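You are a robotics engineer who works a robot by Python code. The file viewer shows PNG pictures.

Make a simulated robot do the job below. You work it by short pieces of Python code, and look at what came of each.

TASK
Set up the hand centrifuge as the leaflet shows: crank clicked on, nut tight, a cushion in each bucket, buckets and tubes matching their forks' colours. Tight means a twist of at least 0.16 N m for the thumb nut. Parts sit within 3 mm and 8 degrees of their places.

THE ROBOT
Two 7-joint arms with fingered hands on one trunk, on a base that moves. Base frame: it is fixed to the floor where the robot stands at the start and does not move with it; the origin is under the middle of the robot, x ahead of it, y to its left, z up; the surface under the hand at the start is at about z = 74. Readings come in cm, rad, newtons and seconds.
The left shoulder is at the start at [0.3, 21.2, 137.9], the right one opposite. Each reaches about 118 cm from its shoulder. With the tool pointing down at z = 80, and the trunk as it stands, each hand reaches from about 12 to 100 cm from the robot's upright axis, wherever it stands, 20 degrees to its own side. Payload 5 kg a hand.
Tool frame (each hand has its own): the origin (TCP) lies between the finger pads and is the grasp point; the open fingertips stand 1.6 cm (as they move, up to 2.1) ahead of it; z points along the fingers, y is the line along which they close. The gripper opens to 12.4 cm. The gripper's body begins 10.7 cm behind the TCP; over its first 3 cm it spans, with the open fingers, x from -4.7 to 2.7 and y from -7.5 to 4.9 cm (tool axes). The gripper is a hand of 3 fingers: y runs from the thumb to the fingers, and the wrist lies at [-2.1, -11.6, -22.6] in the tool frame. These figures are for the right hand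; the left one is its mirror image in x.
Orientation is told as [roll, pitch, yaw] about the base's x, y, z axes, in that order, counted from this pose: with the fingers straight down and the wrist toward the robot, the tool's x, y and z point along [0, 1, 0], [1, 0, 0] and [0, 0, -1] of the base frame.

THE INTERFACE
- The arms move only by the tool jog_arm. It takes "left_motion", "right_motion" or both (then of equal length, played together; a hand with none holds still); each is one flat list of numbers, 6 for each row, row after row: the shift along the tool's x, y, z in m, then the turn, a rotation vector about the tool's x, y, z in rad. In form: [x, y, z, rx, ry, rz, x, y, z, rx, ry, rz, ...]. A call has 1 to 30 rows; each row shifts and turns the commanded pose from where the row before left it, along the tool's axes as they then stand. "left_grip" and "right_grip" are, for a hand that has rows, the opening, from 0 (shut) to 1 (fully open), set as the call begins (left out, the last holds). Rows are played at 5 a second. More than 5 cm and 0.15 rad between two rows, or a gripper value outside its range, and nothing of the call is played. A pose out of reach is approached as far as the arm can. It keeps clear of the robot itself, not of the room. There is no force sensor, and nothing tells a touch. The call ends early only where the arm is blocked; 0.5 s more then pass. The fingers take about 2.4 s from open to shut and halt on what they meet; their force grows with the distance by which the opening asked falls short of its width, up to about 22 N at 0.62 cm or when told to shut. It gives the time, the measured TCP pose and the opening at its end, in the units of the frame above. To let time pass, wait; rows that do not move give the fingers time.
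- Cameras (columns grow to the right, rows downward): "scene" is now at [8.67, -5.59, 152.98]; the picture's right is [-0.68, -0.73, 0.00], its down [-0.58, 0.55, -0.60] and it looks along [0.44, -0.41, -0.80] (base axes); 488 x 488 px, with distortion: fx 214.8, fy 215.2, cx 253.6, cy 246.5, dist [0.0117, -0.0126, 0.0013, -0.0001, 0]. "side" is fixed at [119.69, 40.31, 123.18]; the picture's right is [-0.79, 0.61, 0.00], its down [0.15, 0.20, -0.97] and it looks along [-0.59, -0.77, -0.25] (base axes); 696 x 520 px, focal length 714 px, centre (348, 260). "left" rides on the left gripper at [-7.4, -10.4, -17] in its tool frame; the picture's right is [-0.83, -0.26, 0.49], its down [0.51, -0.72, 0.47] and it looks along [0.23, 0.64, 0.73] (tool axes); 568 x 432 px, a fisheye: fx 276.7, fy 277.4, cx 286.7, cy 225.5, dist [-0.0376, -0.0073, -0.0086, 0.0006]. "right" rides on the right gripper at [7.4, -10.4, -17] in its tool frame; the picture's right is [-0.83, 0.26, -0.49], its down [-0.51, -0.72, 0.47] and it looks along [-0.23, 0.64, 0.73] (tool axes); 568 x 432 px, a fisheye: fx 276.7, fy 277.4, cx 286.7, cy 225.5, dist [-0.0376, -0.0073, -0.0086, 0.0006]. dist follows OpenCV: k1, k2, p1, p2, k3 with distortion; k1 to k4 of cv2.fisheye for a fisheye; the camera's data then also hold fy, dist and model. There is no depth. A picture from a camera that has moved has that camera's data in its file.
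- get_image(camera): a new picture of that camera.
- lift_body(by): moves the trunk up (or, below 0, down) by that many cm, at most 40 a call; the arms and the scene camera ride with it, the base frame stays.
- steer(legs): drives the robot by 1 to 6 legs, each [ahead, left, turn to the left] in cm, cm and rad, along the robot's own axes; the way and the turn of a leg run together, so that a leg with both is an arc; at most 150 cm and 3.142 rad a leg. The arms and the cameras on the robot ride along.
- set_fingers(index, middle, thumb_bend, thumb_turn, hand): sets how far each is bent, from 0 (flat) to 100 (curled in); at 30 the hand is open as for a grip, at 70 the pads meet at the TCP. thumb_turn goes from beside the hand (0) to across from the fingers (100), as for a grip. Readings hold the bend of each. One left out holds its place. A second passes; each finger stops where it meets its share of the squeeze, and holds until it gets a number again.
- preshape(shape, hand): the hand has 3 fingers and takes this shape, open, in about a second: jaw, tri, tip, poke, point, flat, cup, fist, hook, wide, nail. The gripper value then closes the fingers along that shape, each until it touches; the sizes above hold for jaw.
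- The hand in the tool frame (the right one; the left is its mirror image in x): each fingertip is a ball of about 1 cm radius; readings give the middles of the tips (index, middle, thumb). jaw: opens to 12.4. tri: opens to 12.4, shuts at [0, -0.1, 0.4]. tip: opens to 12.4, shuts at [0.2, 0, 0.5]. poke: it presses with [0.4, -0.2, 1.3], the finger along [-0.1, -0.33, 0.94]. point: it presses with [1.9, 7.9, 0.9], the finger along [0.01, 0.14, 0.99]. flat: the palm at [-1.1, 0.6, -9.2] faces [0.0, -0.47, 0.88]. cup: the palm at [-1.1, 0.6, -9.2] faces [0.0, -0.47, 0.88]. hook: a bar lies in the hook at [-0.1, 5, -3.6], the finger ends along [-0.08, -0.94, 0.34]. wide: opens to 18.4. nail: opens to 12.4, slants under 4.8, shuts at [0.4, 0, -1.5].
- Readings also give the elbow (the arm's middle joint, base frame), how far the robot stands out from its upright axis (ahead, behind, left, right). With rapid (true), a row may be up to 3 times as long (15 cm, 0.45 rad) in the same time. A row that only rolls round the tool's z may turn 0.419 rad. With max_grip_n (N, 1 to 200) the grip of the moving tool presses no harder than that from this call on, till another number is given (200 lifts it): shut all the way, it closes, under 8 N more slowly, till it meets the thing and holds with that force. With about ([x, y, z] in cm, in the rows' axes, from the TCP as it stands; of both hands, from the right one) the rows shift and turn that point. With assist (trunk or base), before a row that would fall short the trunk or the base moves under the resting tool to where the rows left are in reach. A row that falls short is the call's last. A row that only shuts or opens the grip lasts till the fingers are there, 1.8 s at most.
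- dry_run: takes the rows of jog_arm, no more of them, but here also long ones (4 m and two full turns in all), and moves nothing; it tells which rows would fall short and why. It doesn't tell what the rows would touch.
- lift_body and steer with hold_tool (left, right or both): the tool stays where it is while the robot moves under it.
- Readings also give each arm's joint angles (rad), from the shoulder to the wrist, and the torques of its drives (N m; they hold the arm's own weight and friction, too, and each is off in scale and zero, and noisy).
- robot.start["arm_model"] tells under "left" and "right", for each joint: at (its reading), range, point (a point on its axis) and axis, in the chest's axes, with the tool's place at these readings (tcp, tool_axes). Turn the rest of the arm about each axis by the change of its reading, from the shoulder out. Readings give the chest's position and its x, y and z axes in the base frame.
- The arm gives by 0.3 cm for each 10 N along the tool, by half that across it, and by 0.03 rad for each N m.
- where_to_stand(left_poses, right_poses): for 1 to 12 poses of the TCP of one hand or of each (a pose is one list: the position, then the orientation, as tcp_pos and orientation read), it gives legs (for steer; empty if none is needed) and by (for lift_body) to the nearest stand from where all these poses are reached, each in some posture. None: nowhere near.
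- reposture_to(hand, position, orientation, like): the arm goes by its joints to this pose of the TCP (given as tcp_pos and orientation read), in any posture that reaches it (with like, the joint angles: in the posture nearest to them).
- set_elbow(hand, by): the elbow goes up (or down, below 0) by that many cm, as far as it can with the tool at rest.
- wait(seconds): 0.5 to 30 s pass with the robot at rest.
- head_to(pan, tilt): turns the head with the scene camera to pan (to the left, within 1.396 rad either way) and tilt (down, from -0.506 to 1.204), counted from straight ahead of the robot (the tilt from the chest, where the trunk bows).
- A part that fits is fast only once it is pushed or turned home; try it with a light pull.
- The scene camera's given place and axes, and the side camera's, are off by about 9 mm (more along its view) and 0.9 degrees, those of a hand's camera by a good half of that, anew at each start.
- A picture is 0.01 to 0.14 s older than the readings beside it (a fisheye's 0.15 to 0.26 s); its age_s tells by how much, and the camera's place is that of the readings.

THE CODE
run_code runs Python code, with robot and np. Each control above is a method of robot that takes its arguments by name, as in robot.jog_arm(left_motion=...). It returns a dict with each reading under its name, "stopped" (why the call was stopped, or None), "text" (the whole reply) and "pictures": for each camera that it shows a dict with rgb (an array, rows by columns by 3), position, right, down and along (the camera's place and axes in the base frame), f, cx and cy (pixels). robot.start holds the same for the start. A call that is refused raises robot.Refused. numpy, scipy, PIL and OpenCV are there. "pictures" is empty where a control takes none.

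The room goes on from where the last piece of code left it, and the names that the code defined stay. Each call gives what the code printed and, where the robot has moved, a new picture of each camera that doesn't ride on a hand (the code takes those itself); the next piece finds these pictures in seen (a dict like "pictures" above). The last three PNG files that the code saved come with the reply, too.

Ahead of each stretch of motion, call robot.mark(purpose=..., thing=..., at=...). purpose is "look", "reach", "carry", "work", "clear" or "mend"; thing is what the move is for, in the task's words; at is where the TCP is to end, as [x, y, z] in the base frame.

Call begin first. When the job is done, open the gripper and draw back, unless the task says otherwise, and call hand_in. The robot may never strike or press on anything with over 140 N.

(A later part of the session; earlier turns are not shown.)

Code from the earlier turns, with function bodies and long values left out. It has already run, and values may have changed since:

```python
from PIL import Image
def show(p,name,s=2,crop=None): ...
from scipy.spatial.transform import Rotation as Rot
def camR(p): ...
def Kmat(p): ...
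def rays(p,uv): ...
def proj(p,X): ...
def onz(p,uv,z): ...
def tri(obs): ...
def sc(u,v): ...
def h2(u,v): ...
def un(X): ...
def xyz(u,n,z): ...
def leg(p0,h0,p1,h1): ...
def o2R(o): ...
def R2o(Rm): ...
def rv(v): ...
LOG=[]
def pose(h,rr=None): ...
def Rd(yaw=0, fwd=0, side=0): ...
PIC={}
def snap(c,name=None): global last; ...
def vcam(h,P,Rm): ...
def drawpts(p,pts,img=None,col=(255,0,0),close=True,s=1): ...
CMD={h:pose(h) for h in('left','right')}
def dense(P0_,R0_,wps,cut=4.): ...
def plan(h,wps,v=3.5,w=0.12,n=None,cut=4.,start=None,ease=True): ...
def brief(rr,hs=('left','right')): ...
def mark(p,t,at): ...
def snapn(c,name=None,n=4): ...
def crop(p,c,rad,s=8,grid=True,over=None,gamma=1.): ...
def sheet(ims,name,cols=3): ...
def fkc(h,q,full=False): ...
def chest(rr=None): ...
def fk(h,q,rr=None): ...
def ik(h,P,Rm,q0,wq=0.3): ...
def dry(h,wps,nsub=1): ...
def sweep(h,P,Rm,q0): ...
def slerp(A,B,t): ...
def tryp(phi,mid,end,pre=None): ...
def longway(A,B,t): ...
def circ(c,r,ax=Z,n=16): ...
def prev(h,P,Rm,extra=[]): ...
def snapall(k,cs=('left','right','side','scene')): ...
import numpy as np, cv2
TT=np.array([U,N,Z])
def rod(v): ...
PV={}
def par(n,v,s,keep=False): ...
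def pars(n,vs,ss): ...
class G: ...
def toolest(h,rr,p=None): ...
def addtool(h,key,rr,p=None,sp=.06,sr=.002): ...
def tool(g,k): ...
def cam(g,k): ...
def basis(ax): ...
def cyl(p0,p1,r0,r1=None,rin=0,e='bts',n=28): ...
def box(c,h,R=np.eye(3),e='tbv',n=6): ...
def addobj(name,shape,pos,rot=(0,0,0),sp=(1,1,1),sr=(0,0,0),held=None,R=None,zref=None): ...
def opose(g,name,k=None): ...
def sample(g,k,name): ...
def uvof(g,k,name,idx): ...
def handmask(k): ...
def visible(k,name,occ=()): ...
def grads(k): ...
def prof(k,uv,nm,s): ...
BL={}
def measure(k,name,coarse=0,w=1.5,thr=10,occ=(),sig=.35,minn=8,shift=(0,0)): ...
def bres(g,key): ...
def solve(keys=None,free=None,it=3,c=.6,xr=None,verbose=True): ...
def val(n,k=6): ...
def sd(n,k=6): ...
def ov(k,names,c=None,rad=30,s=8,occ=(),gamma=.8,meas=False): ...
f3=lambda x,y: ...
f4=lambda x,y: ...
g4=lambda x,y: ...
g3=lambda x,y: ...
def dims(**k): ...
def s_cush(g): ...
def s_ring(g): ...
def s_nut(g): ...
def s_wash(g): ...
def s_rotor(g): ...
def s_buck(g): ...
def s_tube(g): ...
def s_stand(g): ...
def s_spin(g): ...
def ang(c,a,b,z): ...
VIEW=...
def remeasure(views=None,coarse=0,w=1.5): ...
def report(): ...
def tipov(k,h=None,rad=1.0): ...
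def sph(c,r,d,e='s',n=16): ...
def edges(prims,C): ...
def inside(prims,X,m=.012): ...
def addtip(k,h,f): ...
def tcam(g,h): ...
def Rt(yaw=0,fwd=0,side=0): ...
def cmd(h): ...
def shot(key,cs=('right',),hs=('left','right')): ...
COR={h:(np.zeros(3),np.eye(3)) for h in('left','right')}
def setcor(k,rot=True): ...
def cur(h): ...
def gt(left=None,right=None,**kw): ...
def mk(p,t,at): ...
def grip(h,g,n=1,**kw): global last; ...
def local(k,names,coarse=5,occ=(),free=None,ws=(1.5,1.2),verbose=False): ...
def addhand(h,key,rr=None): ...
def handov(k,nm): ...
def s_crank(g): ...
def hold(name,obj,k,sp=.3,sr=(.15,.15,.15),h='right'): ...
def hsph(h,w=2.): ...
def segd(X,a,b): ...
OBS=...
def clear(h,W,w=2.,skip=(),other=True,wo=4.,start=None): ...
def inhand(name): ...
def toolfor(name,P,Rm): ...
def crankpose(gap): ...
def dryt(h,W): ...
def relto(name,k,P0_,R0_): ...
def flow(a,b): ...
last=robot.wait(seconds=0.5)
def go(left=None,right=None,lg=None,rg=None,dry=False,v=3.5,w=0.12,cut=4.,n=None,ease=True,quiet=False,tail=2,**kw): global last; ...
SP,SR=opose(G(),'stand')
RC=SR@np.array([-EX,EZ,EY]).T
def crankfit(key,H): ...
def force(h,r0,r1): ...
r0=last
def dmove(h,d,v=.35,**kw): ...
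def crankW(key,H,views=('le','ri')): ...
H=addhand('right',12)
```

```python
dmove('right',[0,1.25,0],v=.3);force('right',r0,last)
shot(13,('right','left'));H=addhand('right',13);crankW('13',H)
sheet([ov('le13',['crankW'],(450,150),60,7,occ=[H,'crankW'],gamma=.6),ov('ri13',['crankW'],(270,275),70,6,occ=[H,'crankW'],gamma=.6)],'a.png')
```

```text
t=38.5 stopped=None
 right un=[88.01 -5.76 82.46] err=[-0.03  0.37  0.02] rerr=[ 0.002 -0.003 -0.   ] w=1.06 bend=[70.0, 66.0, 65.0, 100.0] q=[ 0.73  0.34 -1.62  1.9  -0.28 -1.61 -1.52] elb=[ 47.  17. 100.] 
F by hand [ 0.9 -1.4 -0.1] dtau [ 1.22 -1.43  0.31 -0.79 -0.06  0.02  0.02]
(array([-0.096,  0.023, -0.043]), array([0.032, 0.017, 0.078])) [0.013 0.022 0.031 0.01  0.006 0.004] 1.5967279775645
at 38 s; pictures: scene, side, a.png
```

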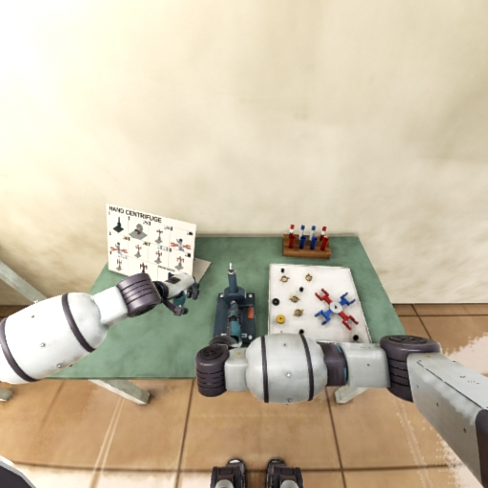

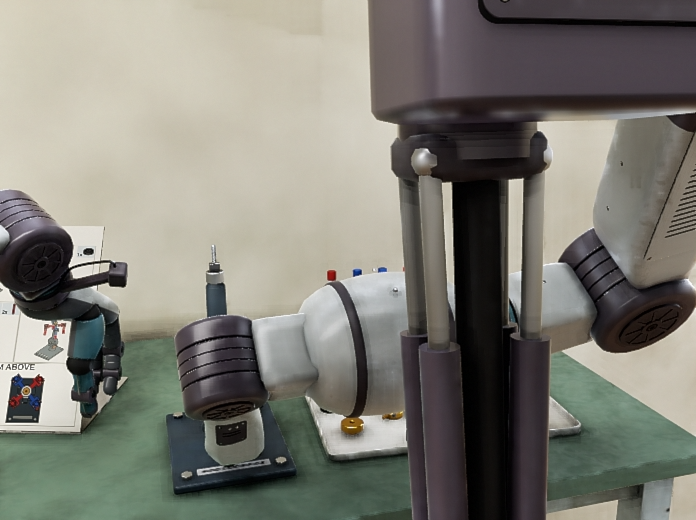

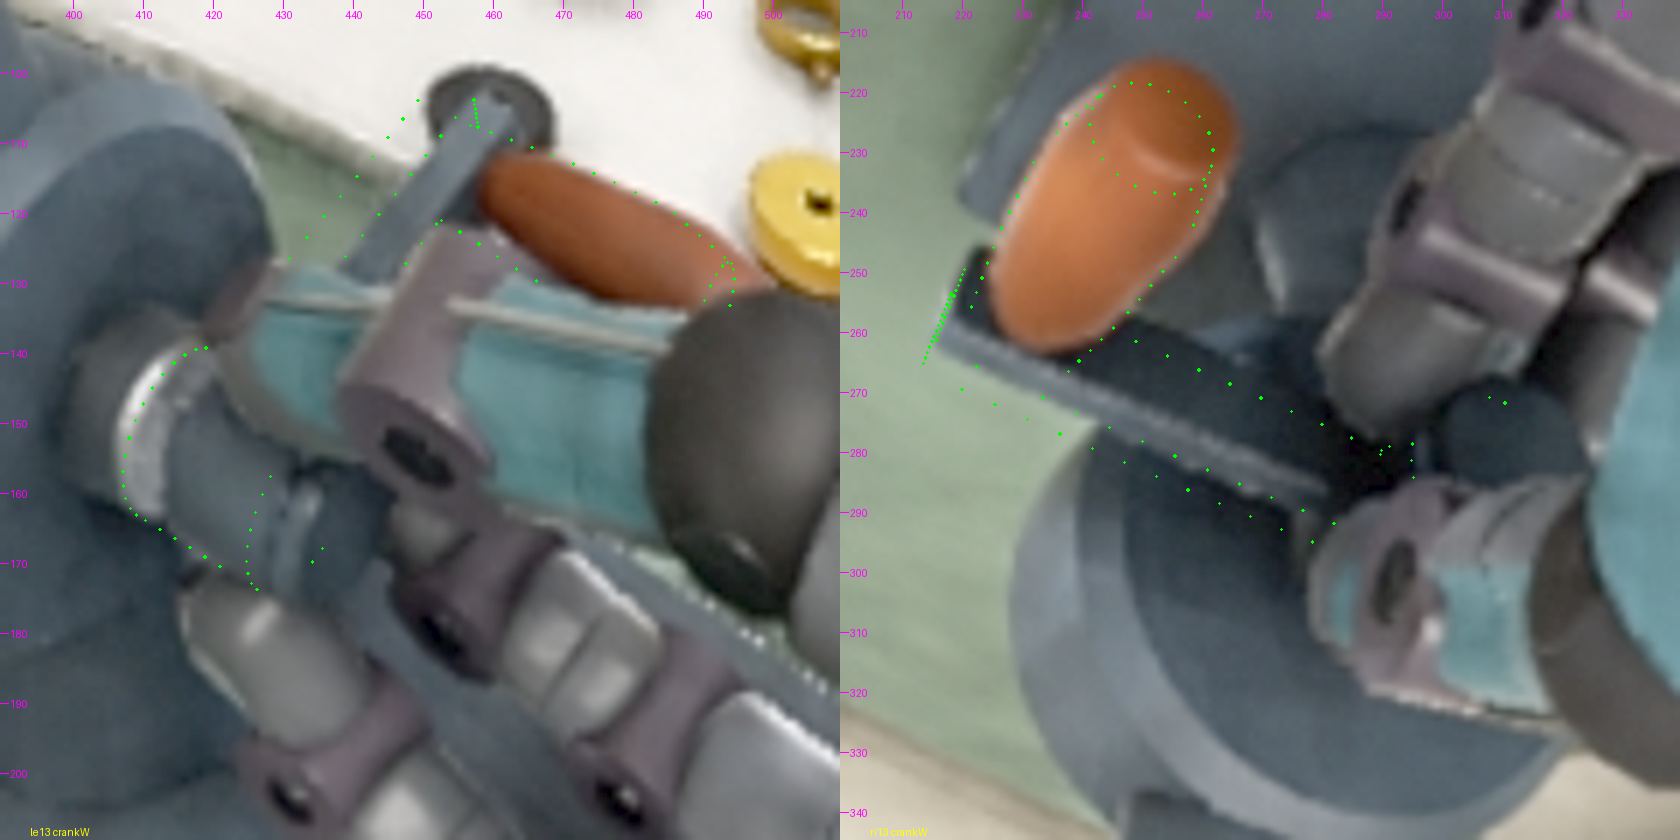

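```python
import re
def truecmd(h,n=12):
    # the dry run tells the fingertips at the last pose, to 1 mm; dithering sharpens that
    P,Rm=CMD[h];T=np.array(last[h+'_fingertips']);rng=np.random.default_rng(1);es=[]
    for i in range(n):
        d=rng.uniform(-.1,.1,3);t=robot.dry_run(**{h+'_motion':[float(x) for x in np.r_[d/100,0,0,0]]})['text']
        X=np.array(eval(re.search(r'\[\[.*\]\]',t).group(0)));es.append((X-(P+(T+d)@Rm.T)).mean(0))
    return un(np.mean(es,0))
print(truecmd('right'),truecmd('left'))
for c,rr in LOG[-5:]: print(rr['clock'],un(c['right'][0]),un(rr['right_tcp_pos']),un(fk('right',rr['right_joint angles'],rr)[0]),rr['right_joint torques'],[l for l in rr['text'].split('\n') if l.split(':')[0] not in rr])
```

```text
[-0.061  0.21   0.103] [ 0.004 -0.065 -0.026]
31.8 [88.082 -2.928 82.657] [87.994 -2.795 82.81 ] [88.123 -2.646 82.715] [18.48, -4.7, 16.05, 15.53, -1.09, 0.08, -0.25] []
33.8 [88.004 -4.867 82.408] [87.914 -4.822 82.57 ] [87.966 -4.678 82.532] [19.49, -3.97, 16.55, 15.27, -1.13, 0.02, -0.27] []
35.5 [88.04  -6.83  82.436] [88.006 -6.407 82.59 ] [87.889 -6.681 82.607] [20.81, -5.79, 16.88, 13.92, -0.89, 0.74, -0.46] []
36.8 [88.04  -7.38  82.436] [87.974 -6.462 82.48 ] [88.04  -6.483 82.579] [25.95, -3.4, 22.68, 11.48, -1.8, 0.53, -0.55] []
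38.5 [88.04  -6.13  82.436] [88.012 -5.761 82.46 ] [87.884 -5.862 82.413] [20.71, -5.4, 16.86, 14.48, -1.19, 0.04, -0.25] []
at 38 s; pictures: scene, side
```

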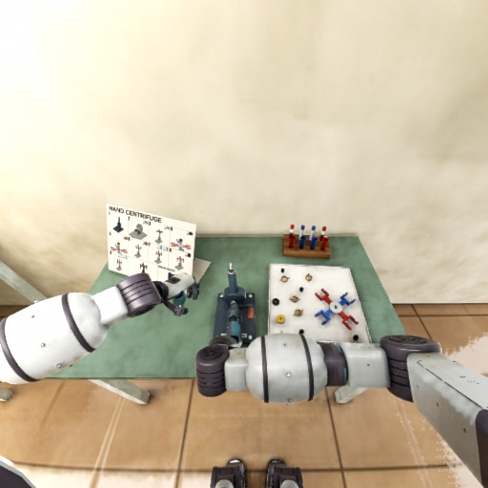

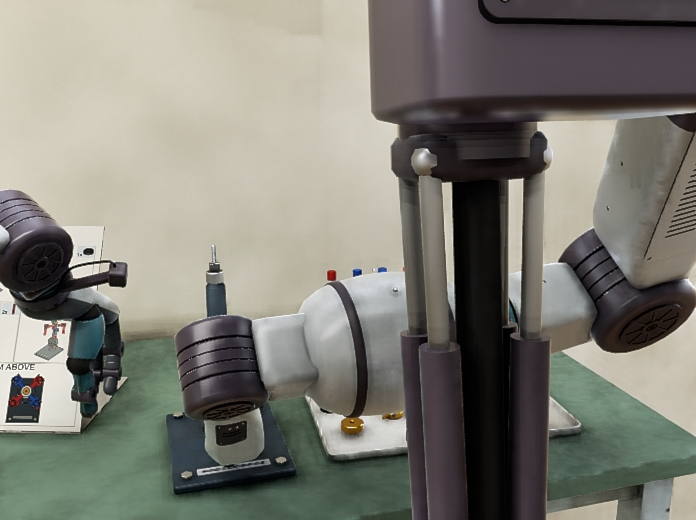

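```python
def resync(h):
    d=truecmd(h,20);CMD[h]=(CMD[h][0]+TT.T@d,CMD[h][1]);COR[h]=(COR[h][0]-d,COR[h][1]);return d
print(resync('right'),resync('left'))
mk('mend','crank',cur('right')[0]+[0,1.3,0])
dmove('right',[0,1.3,0],v=.4)
shot(14,('right','left'));H=addhand('right',14)
P,Rm=opose(G(),'crankW');addobj('crankW',s_crank,SP+SR@[0,PV['Sy']+.3,0],(0,.09,0),sp=(.2,.5,.2),sr=(.1,.2,.1),R=RC)
for kk in [k for k in BL if k[1]=='crankW']: BL.pop(kk)
crankW('14',H);hold('crankH','crankW','ri14');crankfit('14',H)
```

```text
[-0.054  0.209  0.1  ] [ 0.01  -0.068 -0.036]
t=39.7 stopped=None
 right un=[87.96 -4.81 82.52] err=[-0.02 -0.19 -0.02] rerr=[ 0.004 -0.003  0.001] w=1.11 bend=[70.0, 66.0, 65.0, 100.0] q=[ 0.72  0.34 -1.63  1.92 -0.29 -1.62 -1.52] elb=[ 47.  17. 100.] 
(array([-0.098,  0.057,  1.897]), array([0.013, 0.007, 0.112])) [0.011 0.018 0.029 0.004 0.005 0.003] 1.5967279775645
[-0.72  -0.177  1.52  -0.     0.001 -0.   ] [ 0.062  0.044 -0.005  0.     0.     0.   ]
(array([-0.097,  0.055,  0.297]), array([0.013, 0.007, 0.112]))
at 40 s; pictures: scene, side, a.png
```

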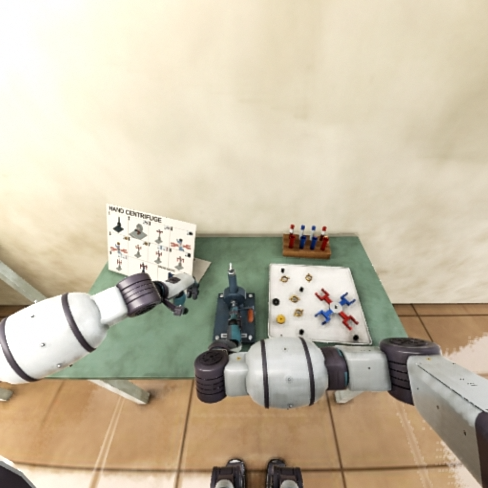

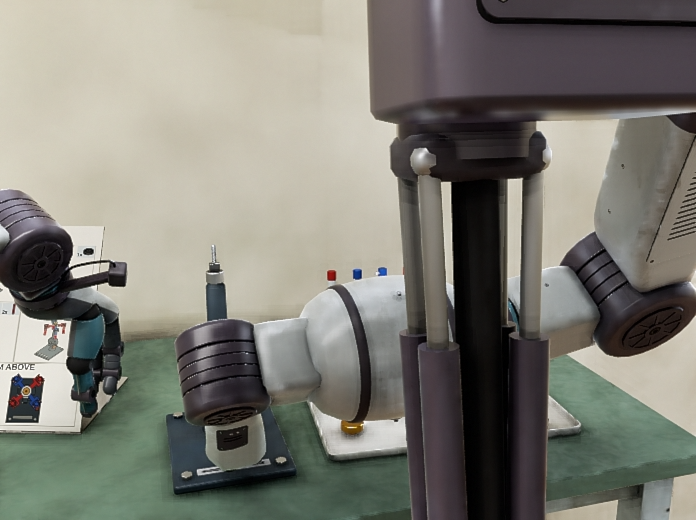

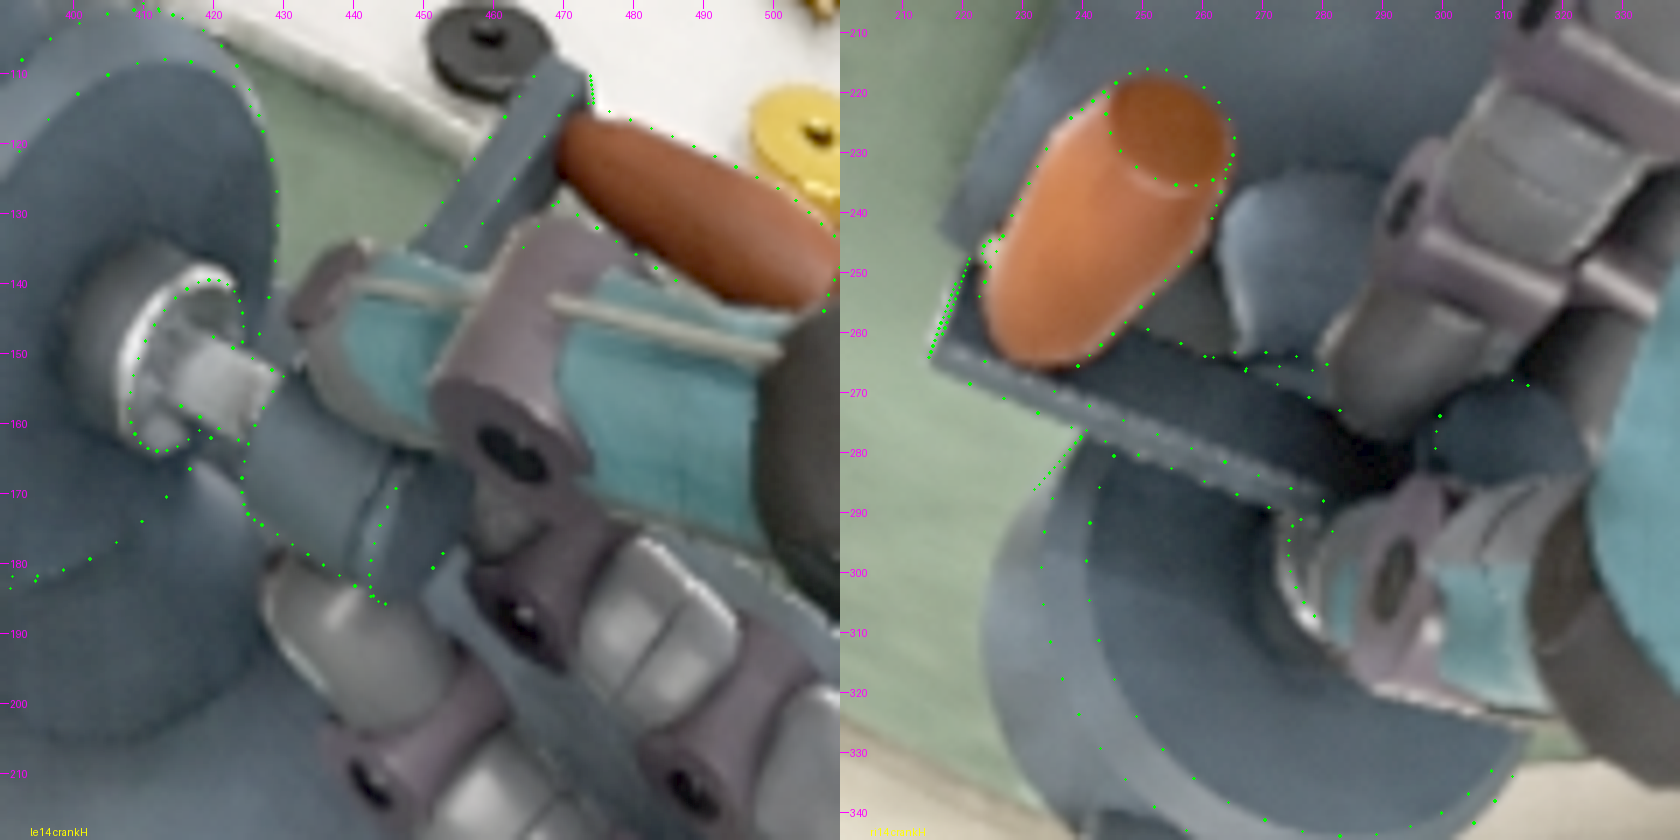

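```python
setcor('ri14');r0=last
RC2=RC@rod([0,0,-.03])
def crankpose2(g): return toolfor('crankH',SP+SR@[0,PV['By']+g,0],RC2)
mk('work','crank',crankpose2(0)[0])
gt(right=[crankpose2(1.8),crankpose2(.7)],v=.4,w=.06,cut=0,ease=False,tail=1);force('right',r0,last)
def track(k0,k1,box):
    a=cv2.cvtColor(PIC[k0]['rgb'],cv2.COLOR_RGB2GRAY).astype(np.float32);b=cv2.cvtColor(PIC[k1]['rgb'],cv2.COLOR_RGB2GRAY).astype(np.float32)
    x0,y0,x1,y1=box;m=14;t=a[y0:y1,x0:x1];s=b[y0-m:y1+m,x0-m:x1+m];f=lambda z:cv2.resize(z,None,fx=6,fy=6,interpolation=cv2.INTER_CUBIC)
    c=cv2.matchTemplate(f(s),f(t),cv2.TM_CCOEFF_NORMED);_,v,_,l=cv2.minMaxLoc(c);return np.array(l)/6-m,round(v,2)
shot(15,('left',));seq=['le15']
for i,g_ in enumerate([.45,.2,-.05,-.3,-.6,-.9]):
    gt(right=[crankpose2(g_)],v=.3,ease=False,tail=0,quiet=True);key='15%s'%'abcdefg'[i];shot(key,('left',));seq.append('le'+key)
    print(g_,(tool(G(),'ri'+key)[0]-cur('right')[0]).round(2),last['right_gripper_width'],end=' ');force('right',r0,last)
sheet([crop(PIC[k],(435,145),40,6,gamma=.6) for k in seq],'a.png',4)
```

```text
cor right [ 0.025 -0.148 -0.071] [ 0.004 -0.003  0.001]
t=41.6 stopped=None
 right un=[87.79 -5.92 82.3 ] err=[-0.14 -0.11 -0.11] rerr=[ 0.001 -0.    -0.   ] w=1.19 bend=[70.0, 66.0, 65.0, 100.0] q=[ 0.71  0.38 -1.6   1.93 -0.28 -1.51 -1.43] elb=[ 45.  17. 100.] 
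F by hand [-1.1  0.  -0.5] dtau [-0.65  2.52  0.15  0.59  0.04  0.12  0.  ]
0.45 [-0.07  0.03 -0.02] 1.19 F by hand [-0.1 -1.5 -1.4] dtau [ 0.09  1.53  0.22 -0.22  0.11  0.22  0.02]
0.2 [-0.09  0.06  0.06] 1.2 F by hand [-0.6 -1.1 -1.2] dtau [0.04 2.15 0.25 0.07 0.15 0.14 0.  ]
-0.05 [-0.03  0.3  -0.03] 1.23 F by hand [-0.2 -5.1 -2. ] dtau [ 1.81  2.6   2.04 -0.88 -0.11  0.28 -0.02]
-0.3 [-0.05  0.45  0.02] 1.29 F by hand [ 0.6 -7.7 -2.6] dtau [ 2.91  2.53  3.19 -1.4  -0.29  0.49 -0.2 ]
-0.6 [-0.09  0.7   0.02] 1.29 F by hand [  3. -12.  -3.] dtau [ 5.11  0.59  5.54 -2.16 -0.55  0.89 -0.39]
-0.9 [-0.09  0.92 -0.  ] 1.31 F by hand [  3.6 -18.2  -2. ] dtau [ 9.01  1.17  9.39 -2.64 -1.36  1.08 -0.6 ]
at 45 s; pictures: scene, side, a.png
```

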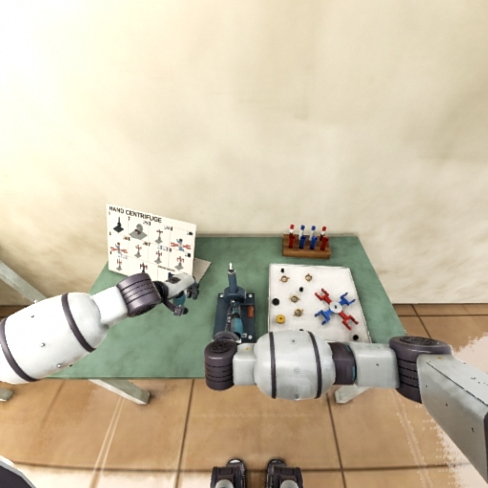

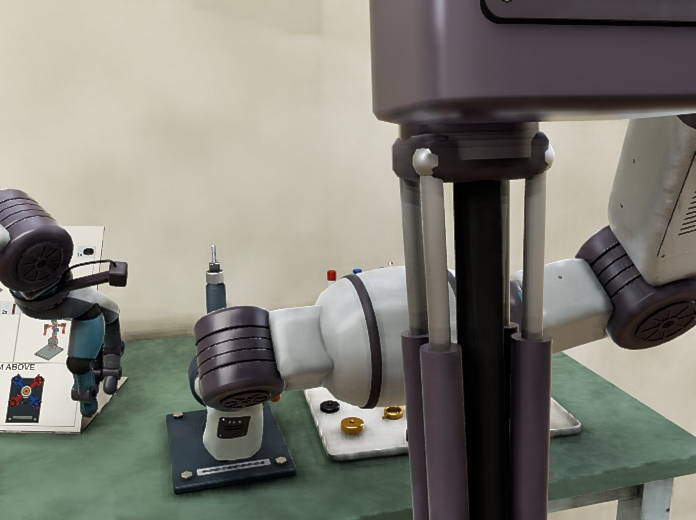

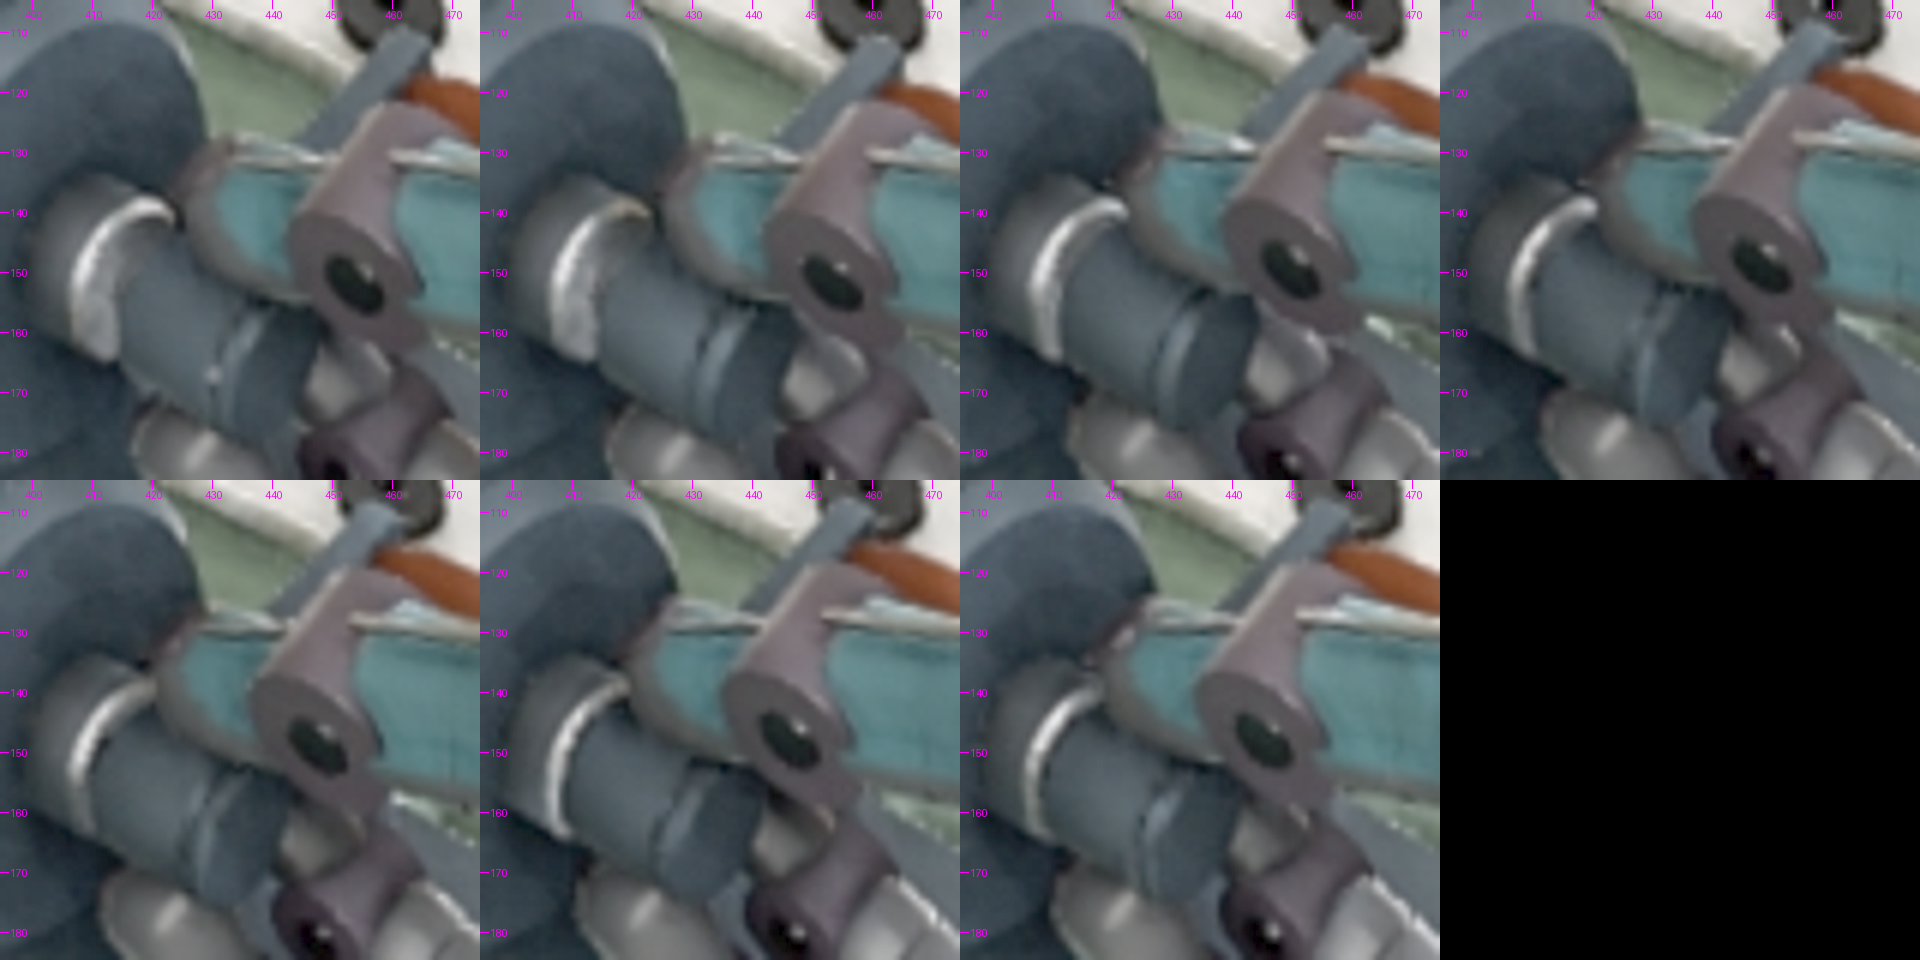

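```python
shot(16,('right','left'));H=addhand('right',16)
for k in seq[2:]+['le16','le11','le12','le13']:
    d,v_=track('le15f',k,(416,150,436,172));d0,_=track('le15f',k,(380,100,415,132));d1,_=track('le15f',k,(440,110,470,122));print(k,(d-d0).round(2),v_,(d1-d0).round(2))
c=cam(G(),'le14');print(np.diff(proj(c,[SP+SR@[0,5.2,0],SP+SR@[0,6.2,0]]),axis=0))
addobj('crankW',s_crank,SP+SR@[0,PV['By']+.05,0],(0,0,0),sp=(.1,.5,.1),sr=(.03,.2,.03),R=RC)
for kk in [k for k in BL if k[1]=='crankW']: BL.pop(kk)
crankW('16',H)
sheet([ov('le16',['crankW'],(450,150),60,7,occ=[H,'crankW'],gamma=.6),ov('ri16',['crankW'],(270,275),70,6,occ=[H,'crankW'],gamma=.6)],'a.png')
```

```text
le15b [3.17 1.  ] 0.9 [ 0.67 -0.17]
le15c [2.   0.33] 0.83 [ 0.83 -0.33]
le15d [2.   0.33] 0.83 [ 0.83 -0.17]
le15e [0.33 0.  ] 0.91 [ 0.17 -0.17]
le15f [0. 0.] 1.0 [0. 0.]
le16 [0. 0.] 1.0 [0. 0.]
le11 [0.5 2.5] 0.68 [ 0.17 -3.33]
le12 [-1.17  2.  ] 0.76 [-3.  -1.5]
le13 [4.33 4.  ] 0.82 [ 1.   -1.33]
[[9.052 5.532]]
(array([-0.022,  0.157,  0.083]), array([ 0.003, -0.002, -0.049])) [0.01  0.021 0.034 0.004 0.006 0.003] 1.5967279775645
at 45 s; pictures: a.png
```

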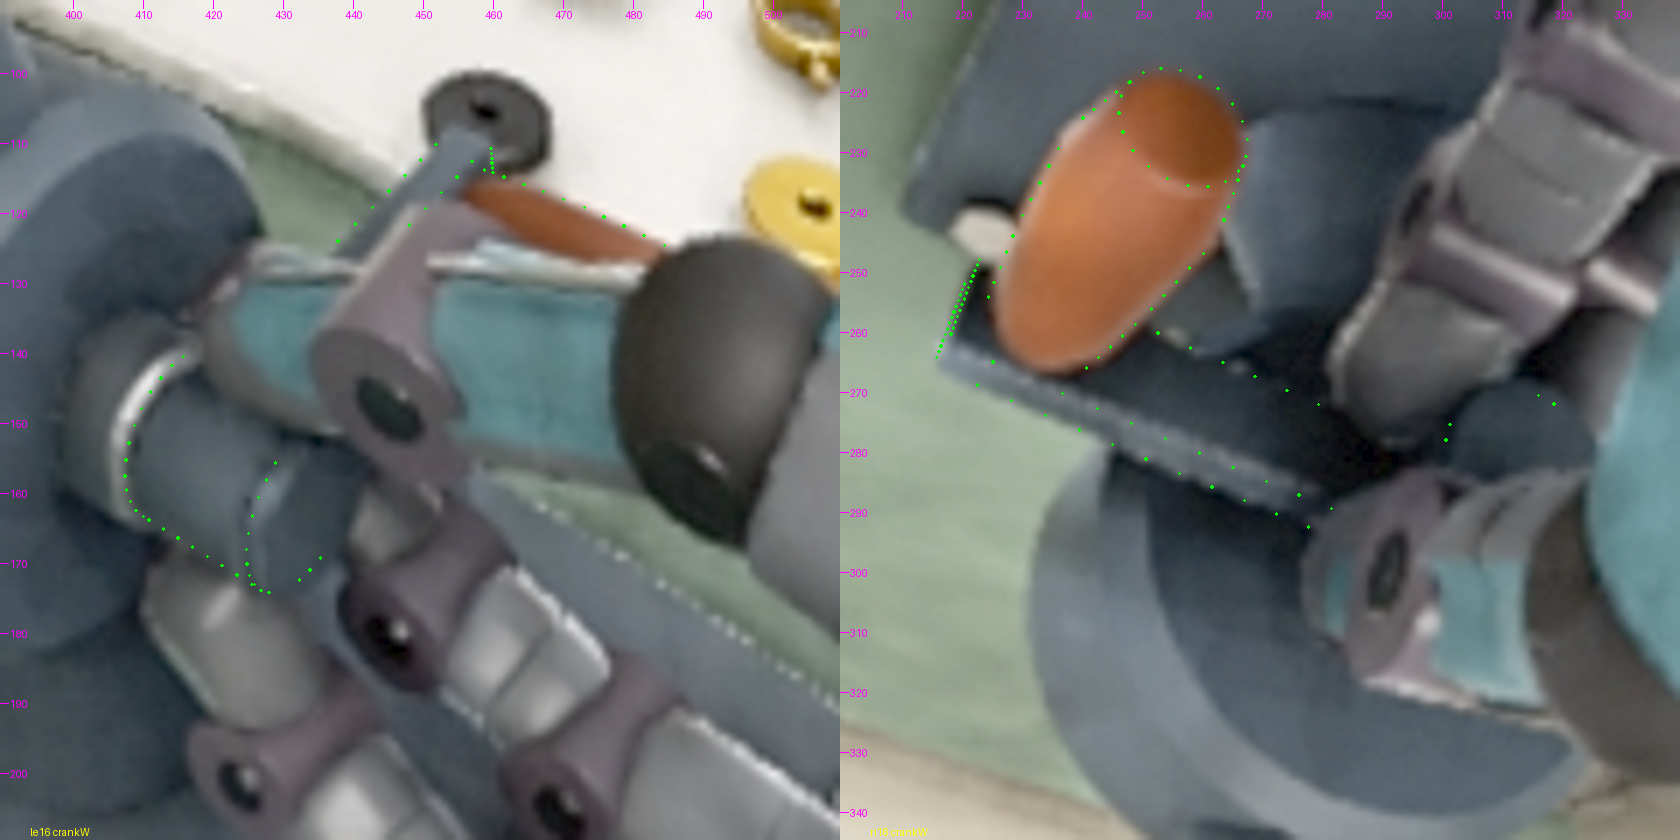

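```python
gt(right=[crankpose2(.2)],v=.3,ease=False,tail=1);force('right',r0,last)
shot(17,('right','left'));k='le17'
d,v_=track('le16',k,(410,150,428,168));d0,_=track('le16',k,(380,100,415,132));d1,_=track('le16',k,(436,108,462,120));print(k,(d-d0).round(2),v_,(d1-d0).round(2))
sheet([crop(PIC[k],(435,145),40,8,gamma=.6) for k in('le15d','le16','le17')],'a.png',4)
```

```text
t=46.4 stopped=None
 right un=[87.84 -6.47 82.3 ] err=[-0.09 -0.16 -0.11] rerr=[ 0.002 -0.003 -0.   ] w=1.22 bend=[70.0, 67.0, 65.0, 100.0] q=[ 0.72  0.38 -1.6   1.92 -0.27 -1.5  -1.43] elb=[ 45.  17. 100.] 
F by hand [ 1.6  1.5 -1.5] dtau [-1.26 -0.43 -1.72  0.67  0.5   0.54 -0.09]
le17 [ 1.17 -0.17] 0.88 [ 0.5 -0.5]
at 46 s; pictures: scene, side, a.png
```

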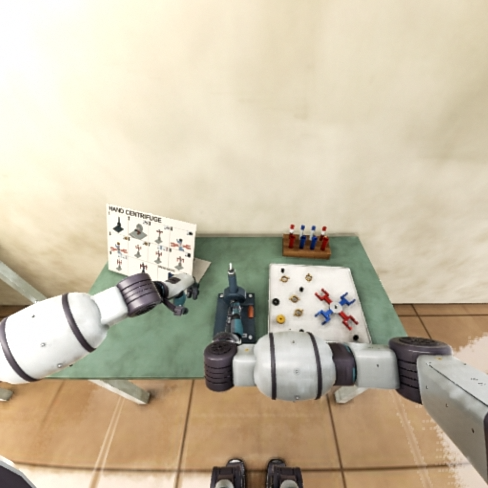

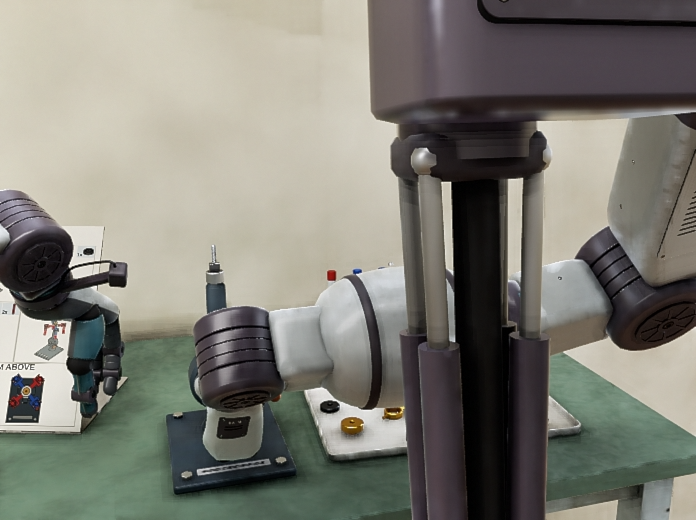

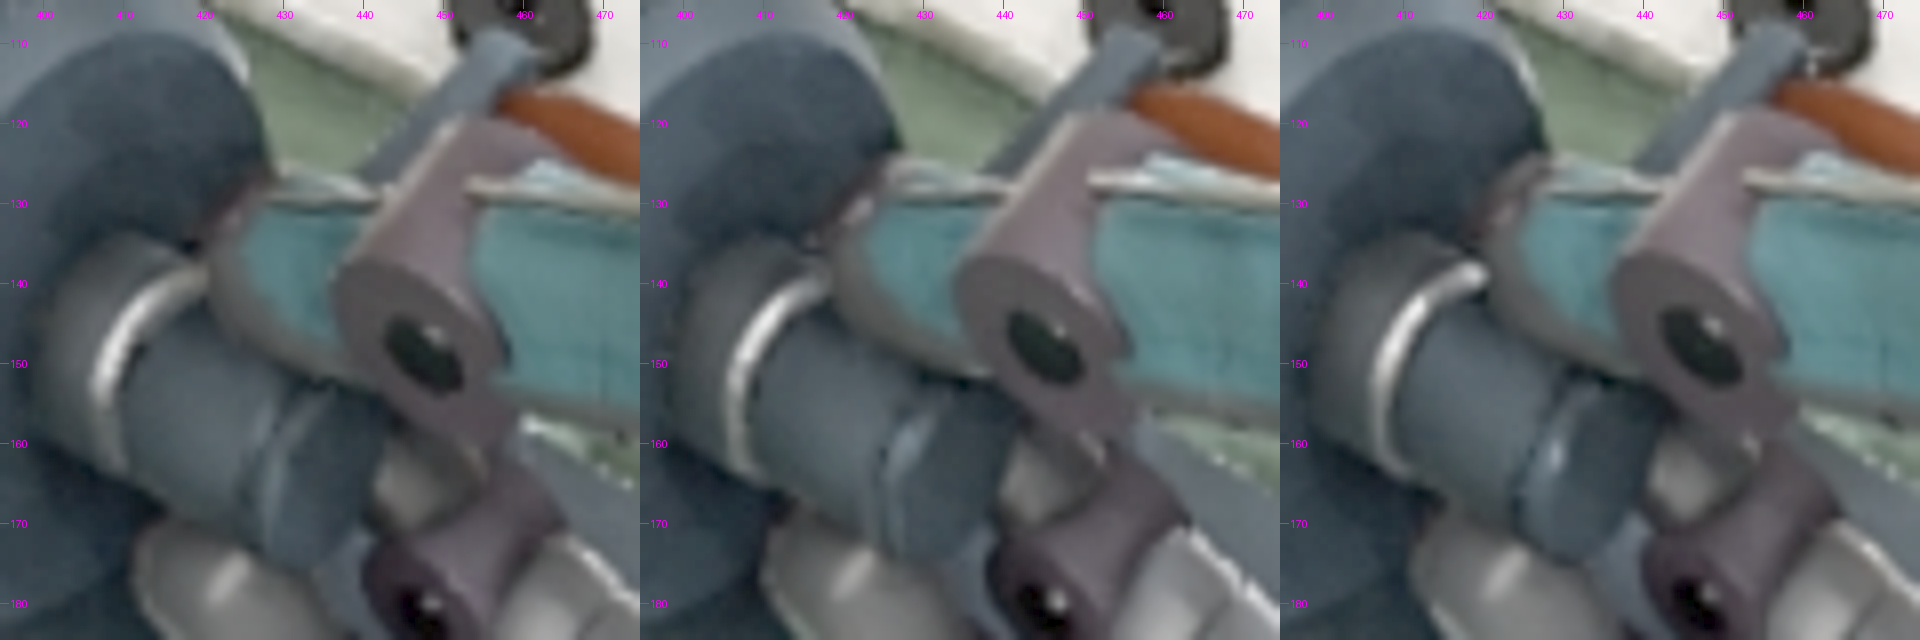

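```python
gt(right=[crankpose2(.32)],v=.3,ease=False,tail=1);force('right',r0,last)
shot(18,('right','left'));k='le18'
d,v_=track('le17',k,(410,150,428,168));d0,_=track('le17',k,(380,100,415,132));d1,_=track('le17',k,(436,108,462,120));d2,_=track('le17',k,(435,130,460,158));print(k,(d-d0).round(2),v_,(d1-d0).round(2),(d2-d0).round(2))
sheet([crop(PIC[k],(435,145),40,8,gamma=.6) for k in('le16','le17','le18')],'a.png',4)
```

```text
t=46.9 stopped=None
 right un=[87.83 -6.45 82.3 ] err=[-0.1  -0.26 -0.11] rerr=[ 0.001 -0.004  0.001] w=1.21 bend=[70.0, 67.0, 65.0, 100.0] q=[ 0.72  0.38 -1.6   1.93 -0.27 -1.5  -1.43] elb=[ 45.  17. 100.] 
F by hand [ 0.8  5.3 -0.9] dtau [-3.31  0.05 -3.55  1.65  0.65  0.46 -0.02]
le18 [-0.33  0.17] 0.97 [-0.17  0.17] [-0.17  0.17]
at 47 s; pictures: scene, side, a.png
```

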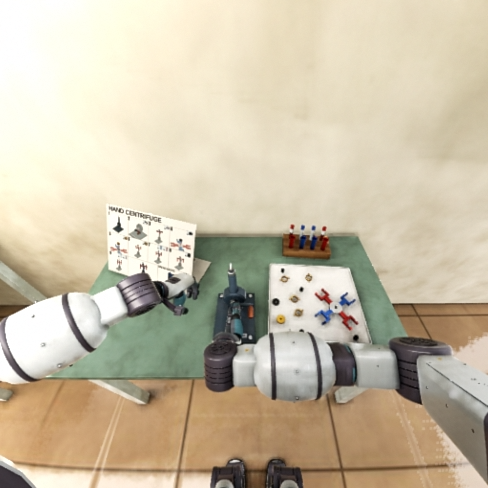

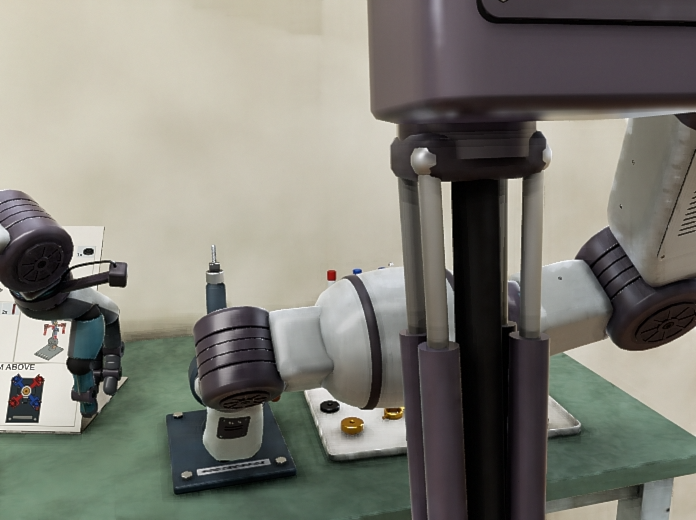

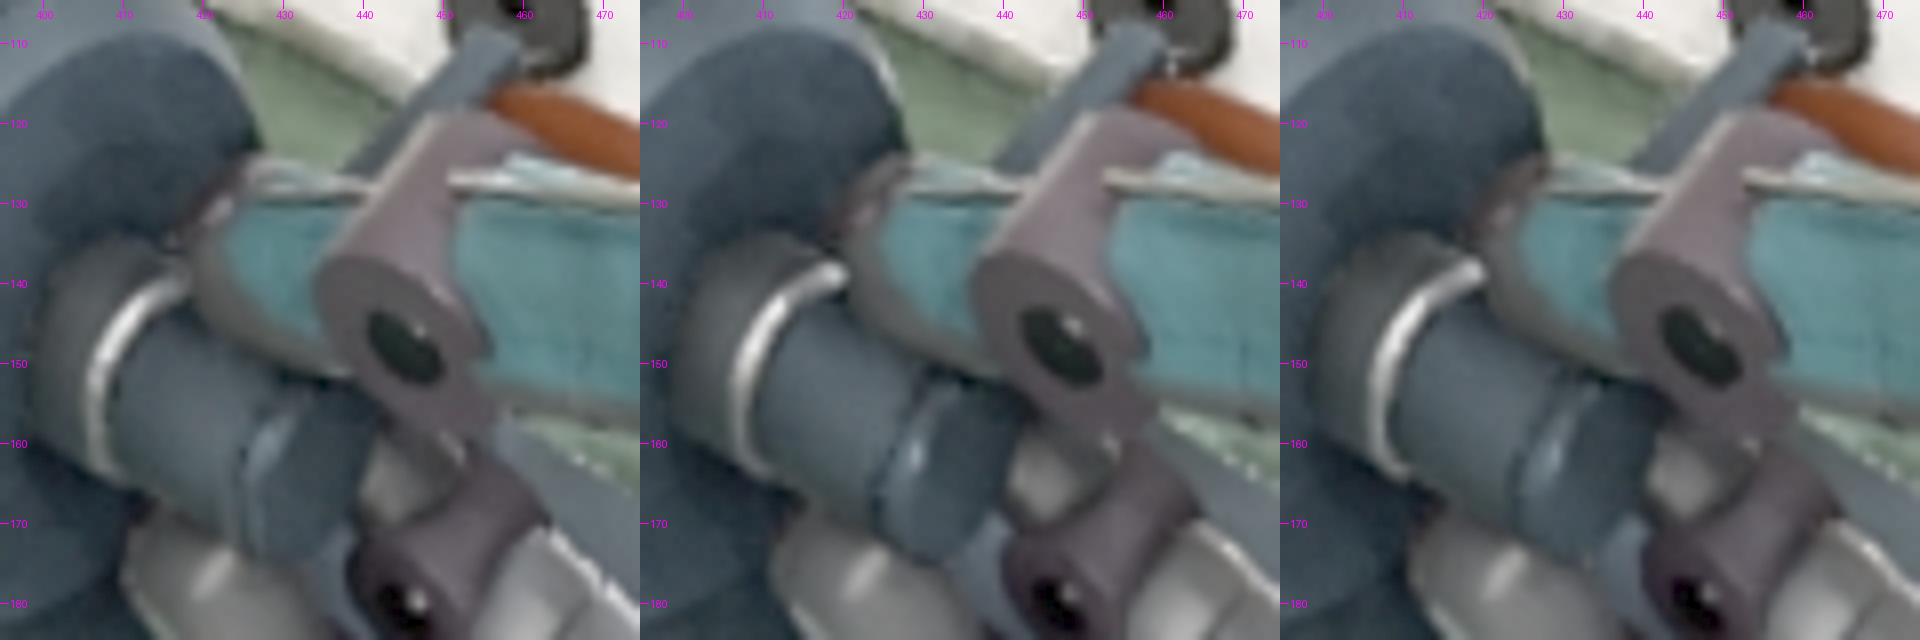

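```python
for kk in [k for k in BL if k[1] in('crankW','crankH')]: BL.pop(kk)
def prevt(h,P,Rm,polys):
    p=vcam(h,TT.T@P,TT.T@Rm);p['rgb']=PIC['le4' if h=='left' else 'ri4']['rgb'];im=np.ascontiguousarray(p['rgb']//2+100)
    for o in polys: drawpts(p,[TT.T@np.array(x) for x in o],im,(0,0,255))
    print('cam',un(p['position']));return Image.fromarray(im)
ZR=SP[2]+PV['K1'];print('rotor seat',ZR)
FK0=[SP[:2]+7.65*np.array([np.cos(a),np.sin(a)]) for a in np.radians([45,135,225,315])]
polys=[circ([*SP[:2],ZR+1.1],2.4),[[*SP[:2],76],[*SP[:2],100.8]]]+[circ([*f,ZR+1],1.4) for f in FK0]+[[[*f,ZR-9],[*f,ZR+4]] for f in FK0]
c1=[(np.array([112,-13,95.]),Rt(-15,22)),(np.array([110,-11,95.]),Rt(-25,25)),(np.array([111,-14,97.]),Rt(-20,30,0))]
sheet([prevt('left',P,Rm,polys) for P,Rm in c1],'a.png')
for P,Rm in c1: clear('left',[(P,Rm)],w=4,other=False)
```

```text
rotor seat 97.52783664237255
cam [108.996   4.381 106.866]
cam [110.313   7.181 106.012]
cam [110.034   4.982 106.522]
{'leaf': (6.7, 5, [106.0, -9.0, 85.0]), 'table': (7.5, 10, [104.0, -8.0, 84.0])}
{'leaf': (6.9, 5, [105.0, -8.0, 84.0]), 'table': (7.5, 10, [104.0, -8.0, 84.0])}
{'leaf': (6.6, 5, [106.0, -10.0, 88.0]), 'table': (7.5, 10, [104.0, -8.0, 84.0])}
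at 47 s; pictures: a.png
```

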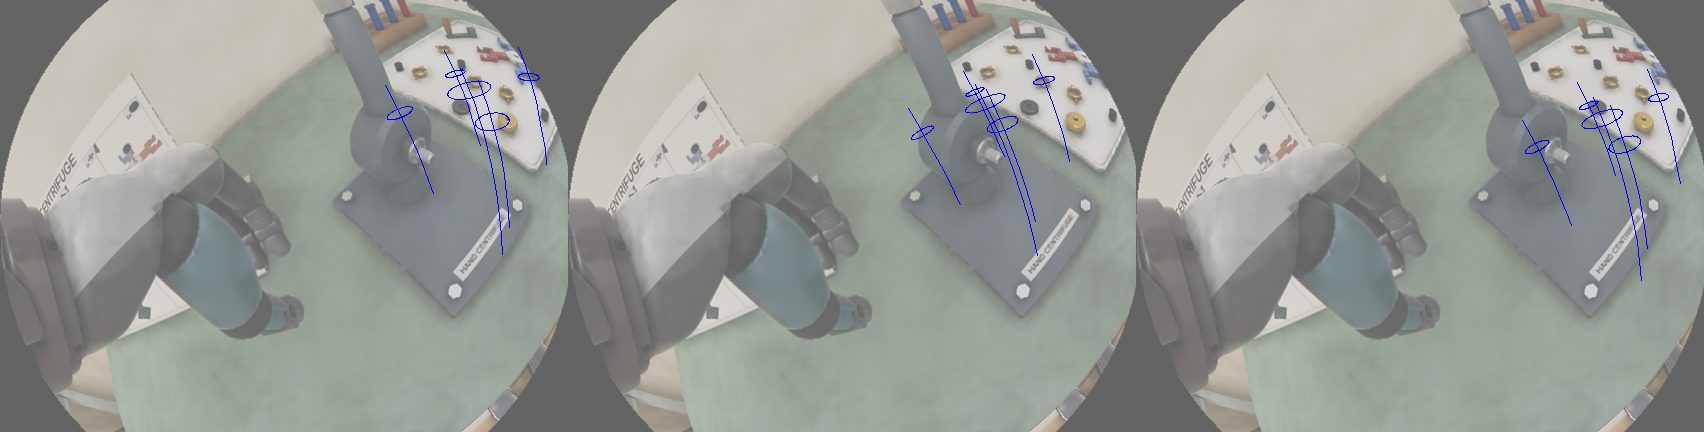

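```python
mk('clear','crank',cur('right')[0]+[0,5,1])
gt(right=[crankpose2(.08)],rg=.33,n=3,ease=False,tail=0)
LP=(np.array([109.5,-5,96.5]),Rt(15,25))
sheet([prevt('left',*LP,polys)],'a.png');clear('left',[LP],w=4)
RP,RR=opose(G(),'rotor');yaw=np.degrees(val('rotor')[5])+45+90;print(yaw)
Rg=Rt(yaw);Pg=RP+[0,0,1.42]-Rg@[-.38,0,0]
P,Rm=cur('right');print(Rot.from_matrix(Rm.T@Rg).magnitude())
W=[(P+[0,5.5,.5],Rm,2),(np.array([78,3,88.]),slerp(Rm,Rg,.3)),(np.array([58,-7,87.]),slerp(Rm,Rg,.8)),(Pg+[0,0,5],Rg)]
clear('right',W,w=5);gt(right=W,left=[LP],dry=True)
```

```text
t=48.8 stopped=None
 right un=[87.87 -6.43 82.33] err=[-0.05  0.   -0.08] rerr=[ 0.002 -0.001  0.002] w=4.23 bend=[57.0, 57.0, 56.0, 100.0] q=[ 0.72  0.38 -1.6   1.92 -0.27 -1.5  -1.44] elb=[ 45.  17. 100.] 
cam [ 98.053   9.129 107.512]
{'leaf': (7.0, 5, [104.0, -8.0, 84.0]), 'table': (7.5, 10, [104.0, -8.0, 84.0]), 'other': (7.8, 19, [107.0, -7.0, 90.0])}
78.36117808405419
2.0886487757775414
{'column': (1.9, 10, [88.0, -7.0, 82.0]), 'gear': (-0.1, 10, [88.0, -7.0, 82.0]), 'table': (2.1, 4, [88.0, -6.0, 82.0])}
23 every row is in reach
at 49 s; pictures: scene, side, a.png
```

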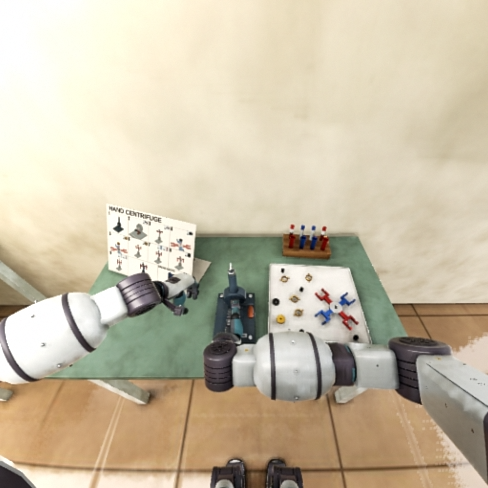

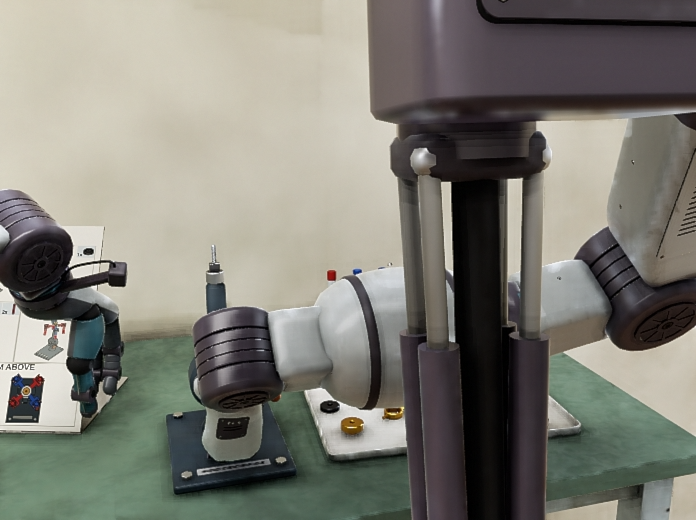

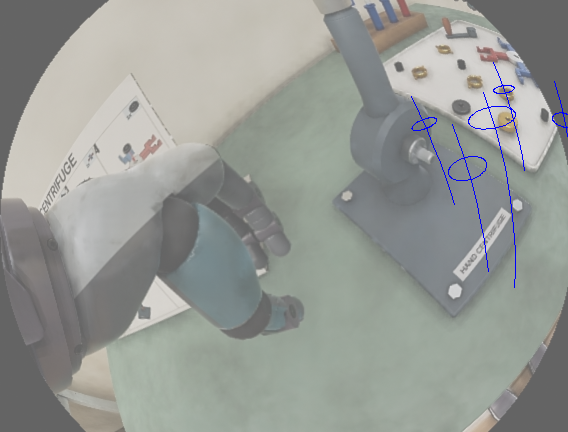

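```python
OBS['crank']=[(SP+[-6,4,0],SP+[-6,7.6,0],.9),(SP+[-6.3,3.6,0],SP+[0,3.6,0],.7)]
LP=(np.array([106.5,-5.5,96.5]),Rt(-3,25))
W=[(P+[0,7.5,.8],Rm,2),(np.array([78,3.5,89.]),slerp(Rm,Rg,.3)),(np.array([58,-7,87.]),slerp(Rm,Rg,.8)),(Pg+[0,0,4],Rg)]
clear('right',W[1:],w=6.2,start=W[0][:2])
COR['right']=(np.zeros(3),np.eye(3));COR['left']=(np.zeros(3),np.eye(3))
gt(right=[(P+[0,4,.4],Rm)],v=1.6,tail=0,ease=False,quiet=True)
mk('reach','rotor',Pg)
gt(right=W,left=[LP],rg=.5)
shot(19,('right','left','side'))
sheet([Image.fromarray(PIC[k]['rgb']).resize((852,648),Image.LANCZOS) for k in('le19','ri19')],'a.png',2)
```

```text
{'gear': (7.1, 10, [88.0, 1.0, 83.0]), 'crank': (4.5, 0, [84.0, 2.0, 85.0]), 'table': (2.6, 4, [88.0, 1.0, 83.0])}
t=54.3 stopped=None
 left un=[106.45  -5.4   96.56] err=[-0.05  0.1   0.06] rerr=[ 0.    -0.003 -0.   ] w=3.94 bend=[58.0, 58.0, 57.0, 100.0] q=[ 0.08  1.18 -0.59  2.43 -0.18 -1.    1.31] elb=[145.  40. 118.]
 right un=[ 49.77 -10.49  79.93] err=[-0.02 -0.03  0.05] rerr=[ 0.002 -0.    -0.   ] w=6.09 bend=[50.0, 50.0, 52.0, 100.0] q=[ 0.4   0.88 -0.52  1.66  1.47 -1.16 -1.12] elb=[ 24.  31. 108.]
at 54 s; pictures: scene, side, a.png
```

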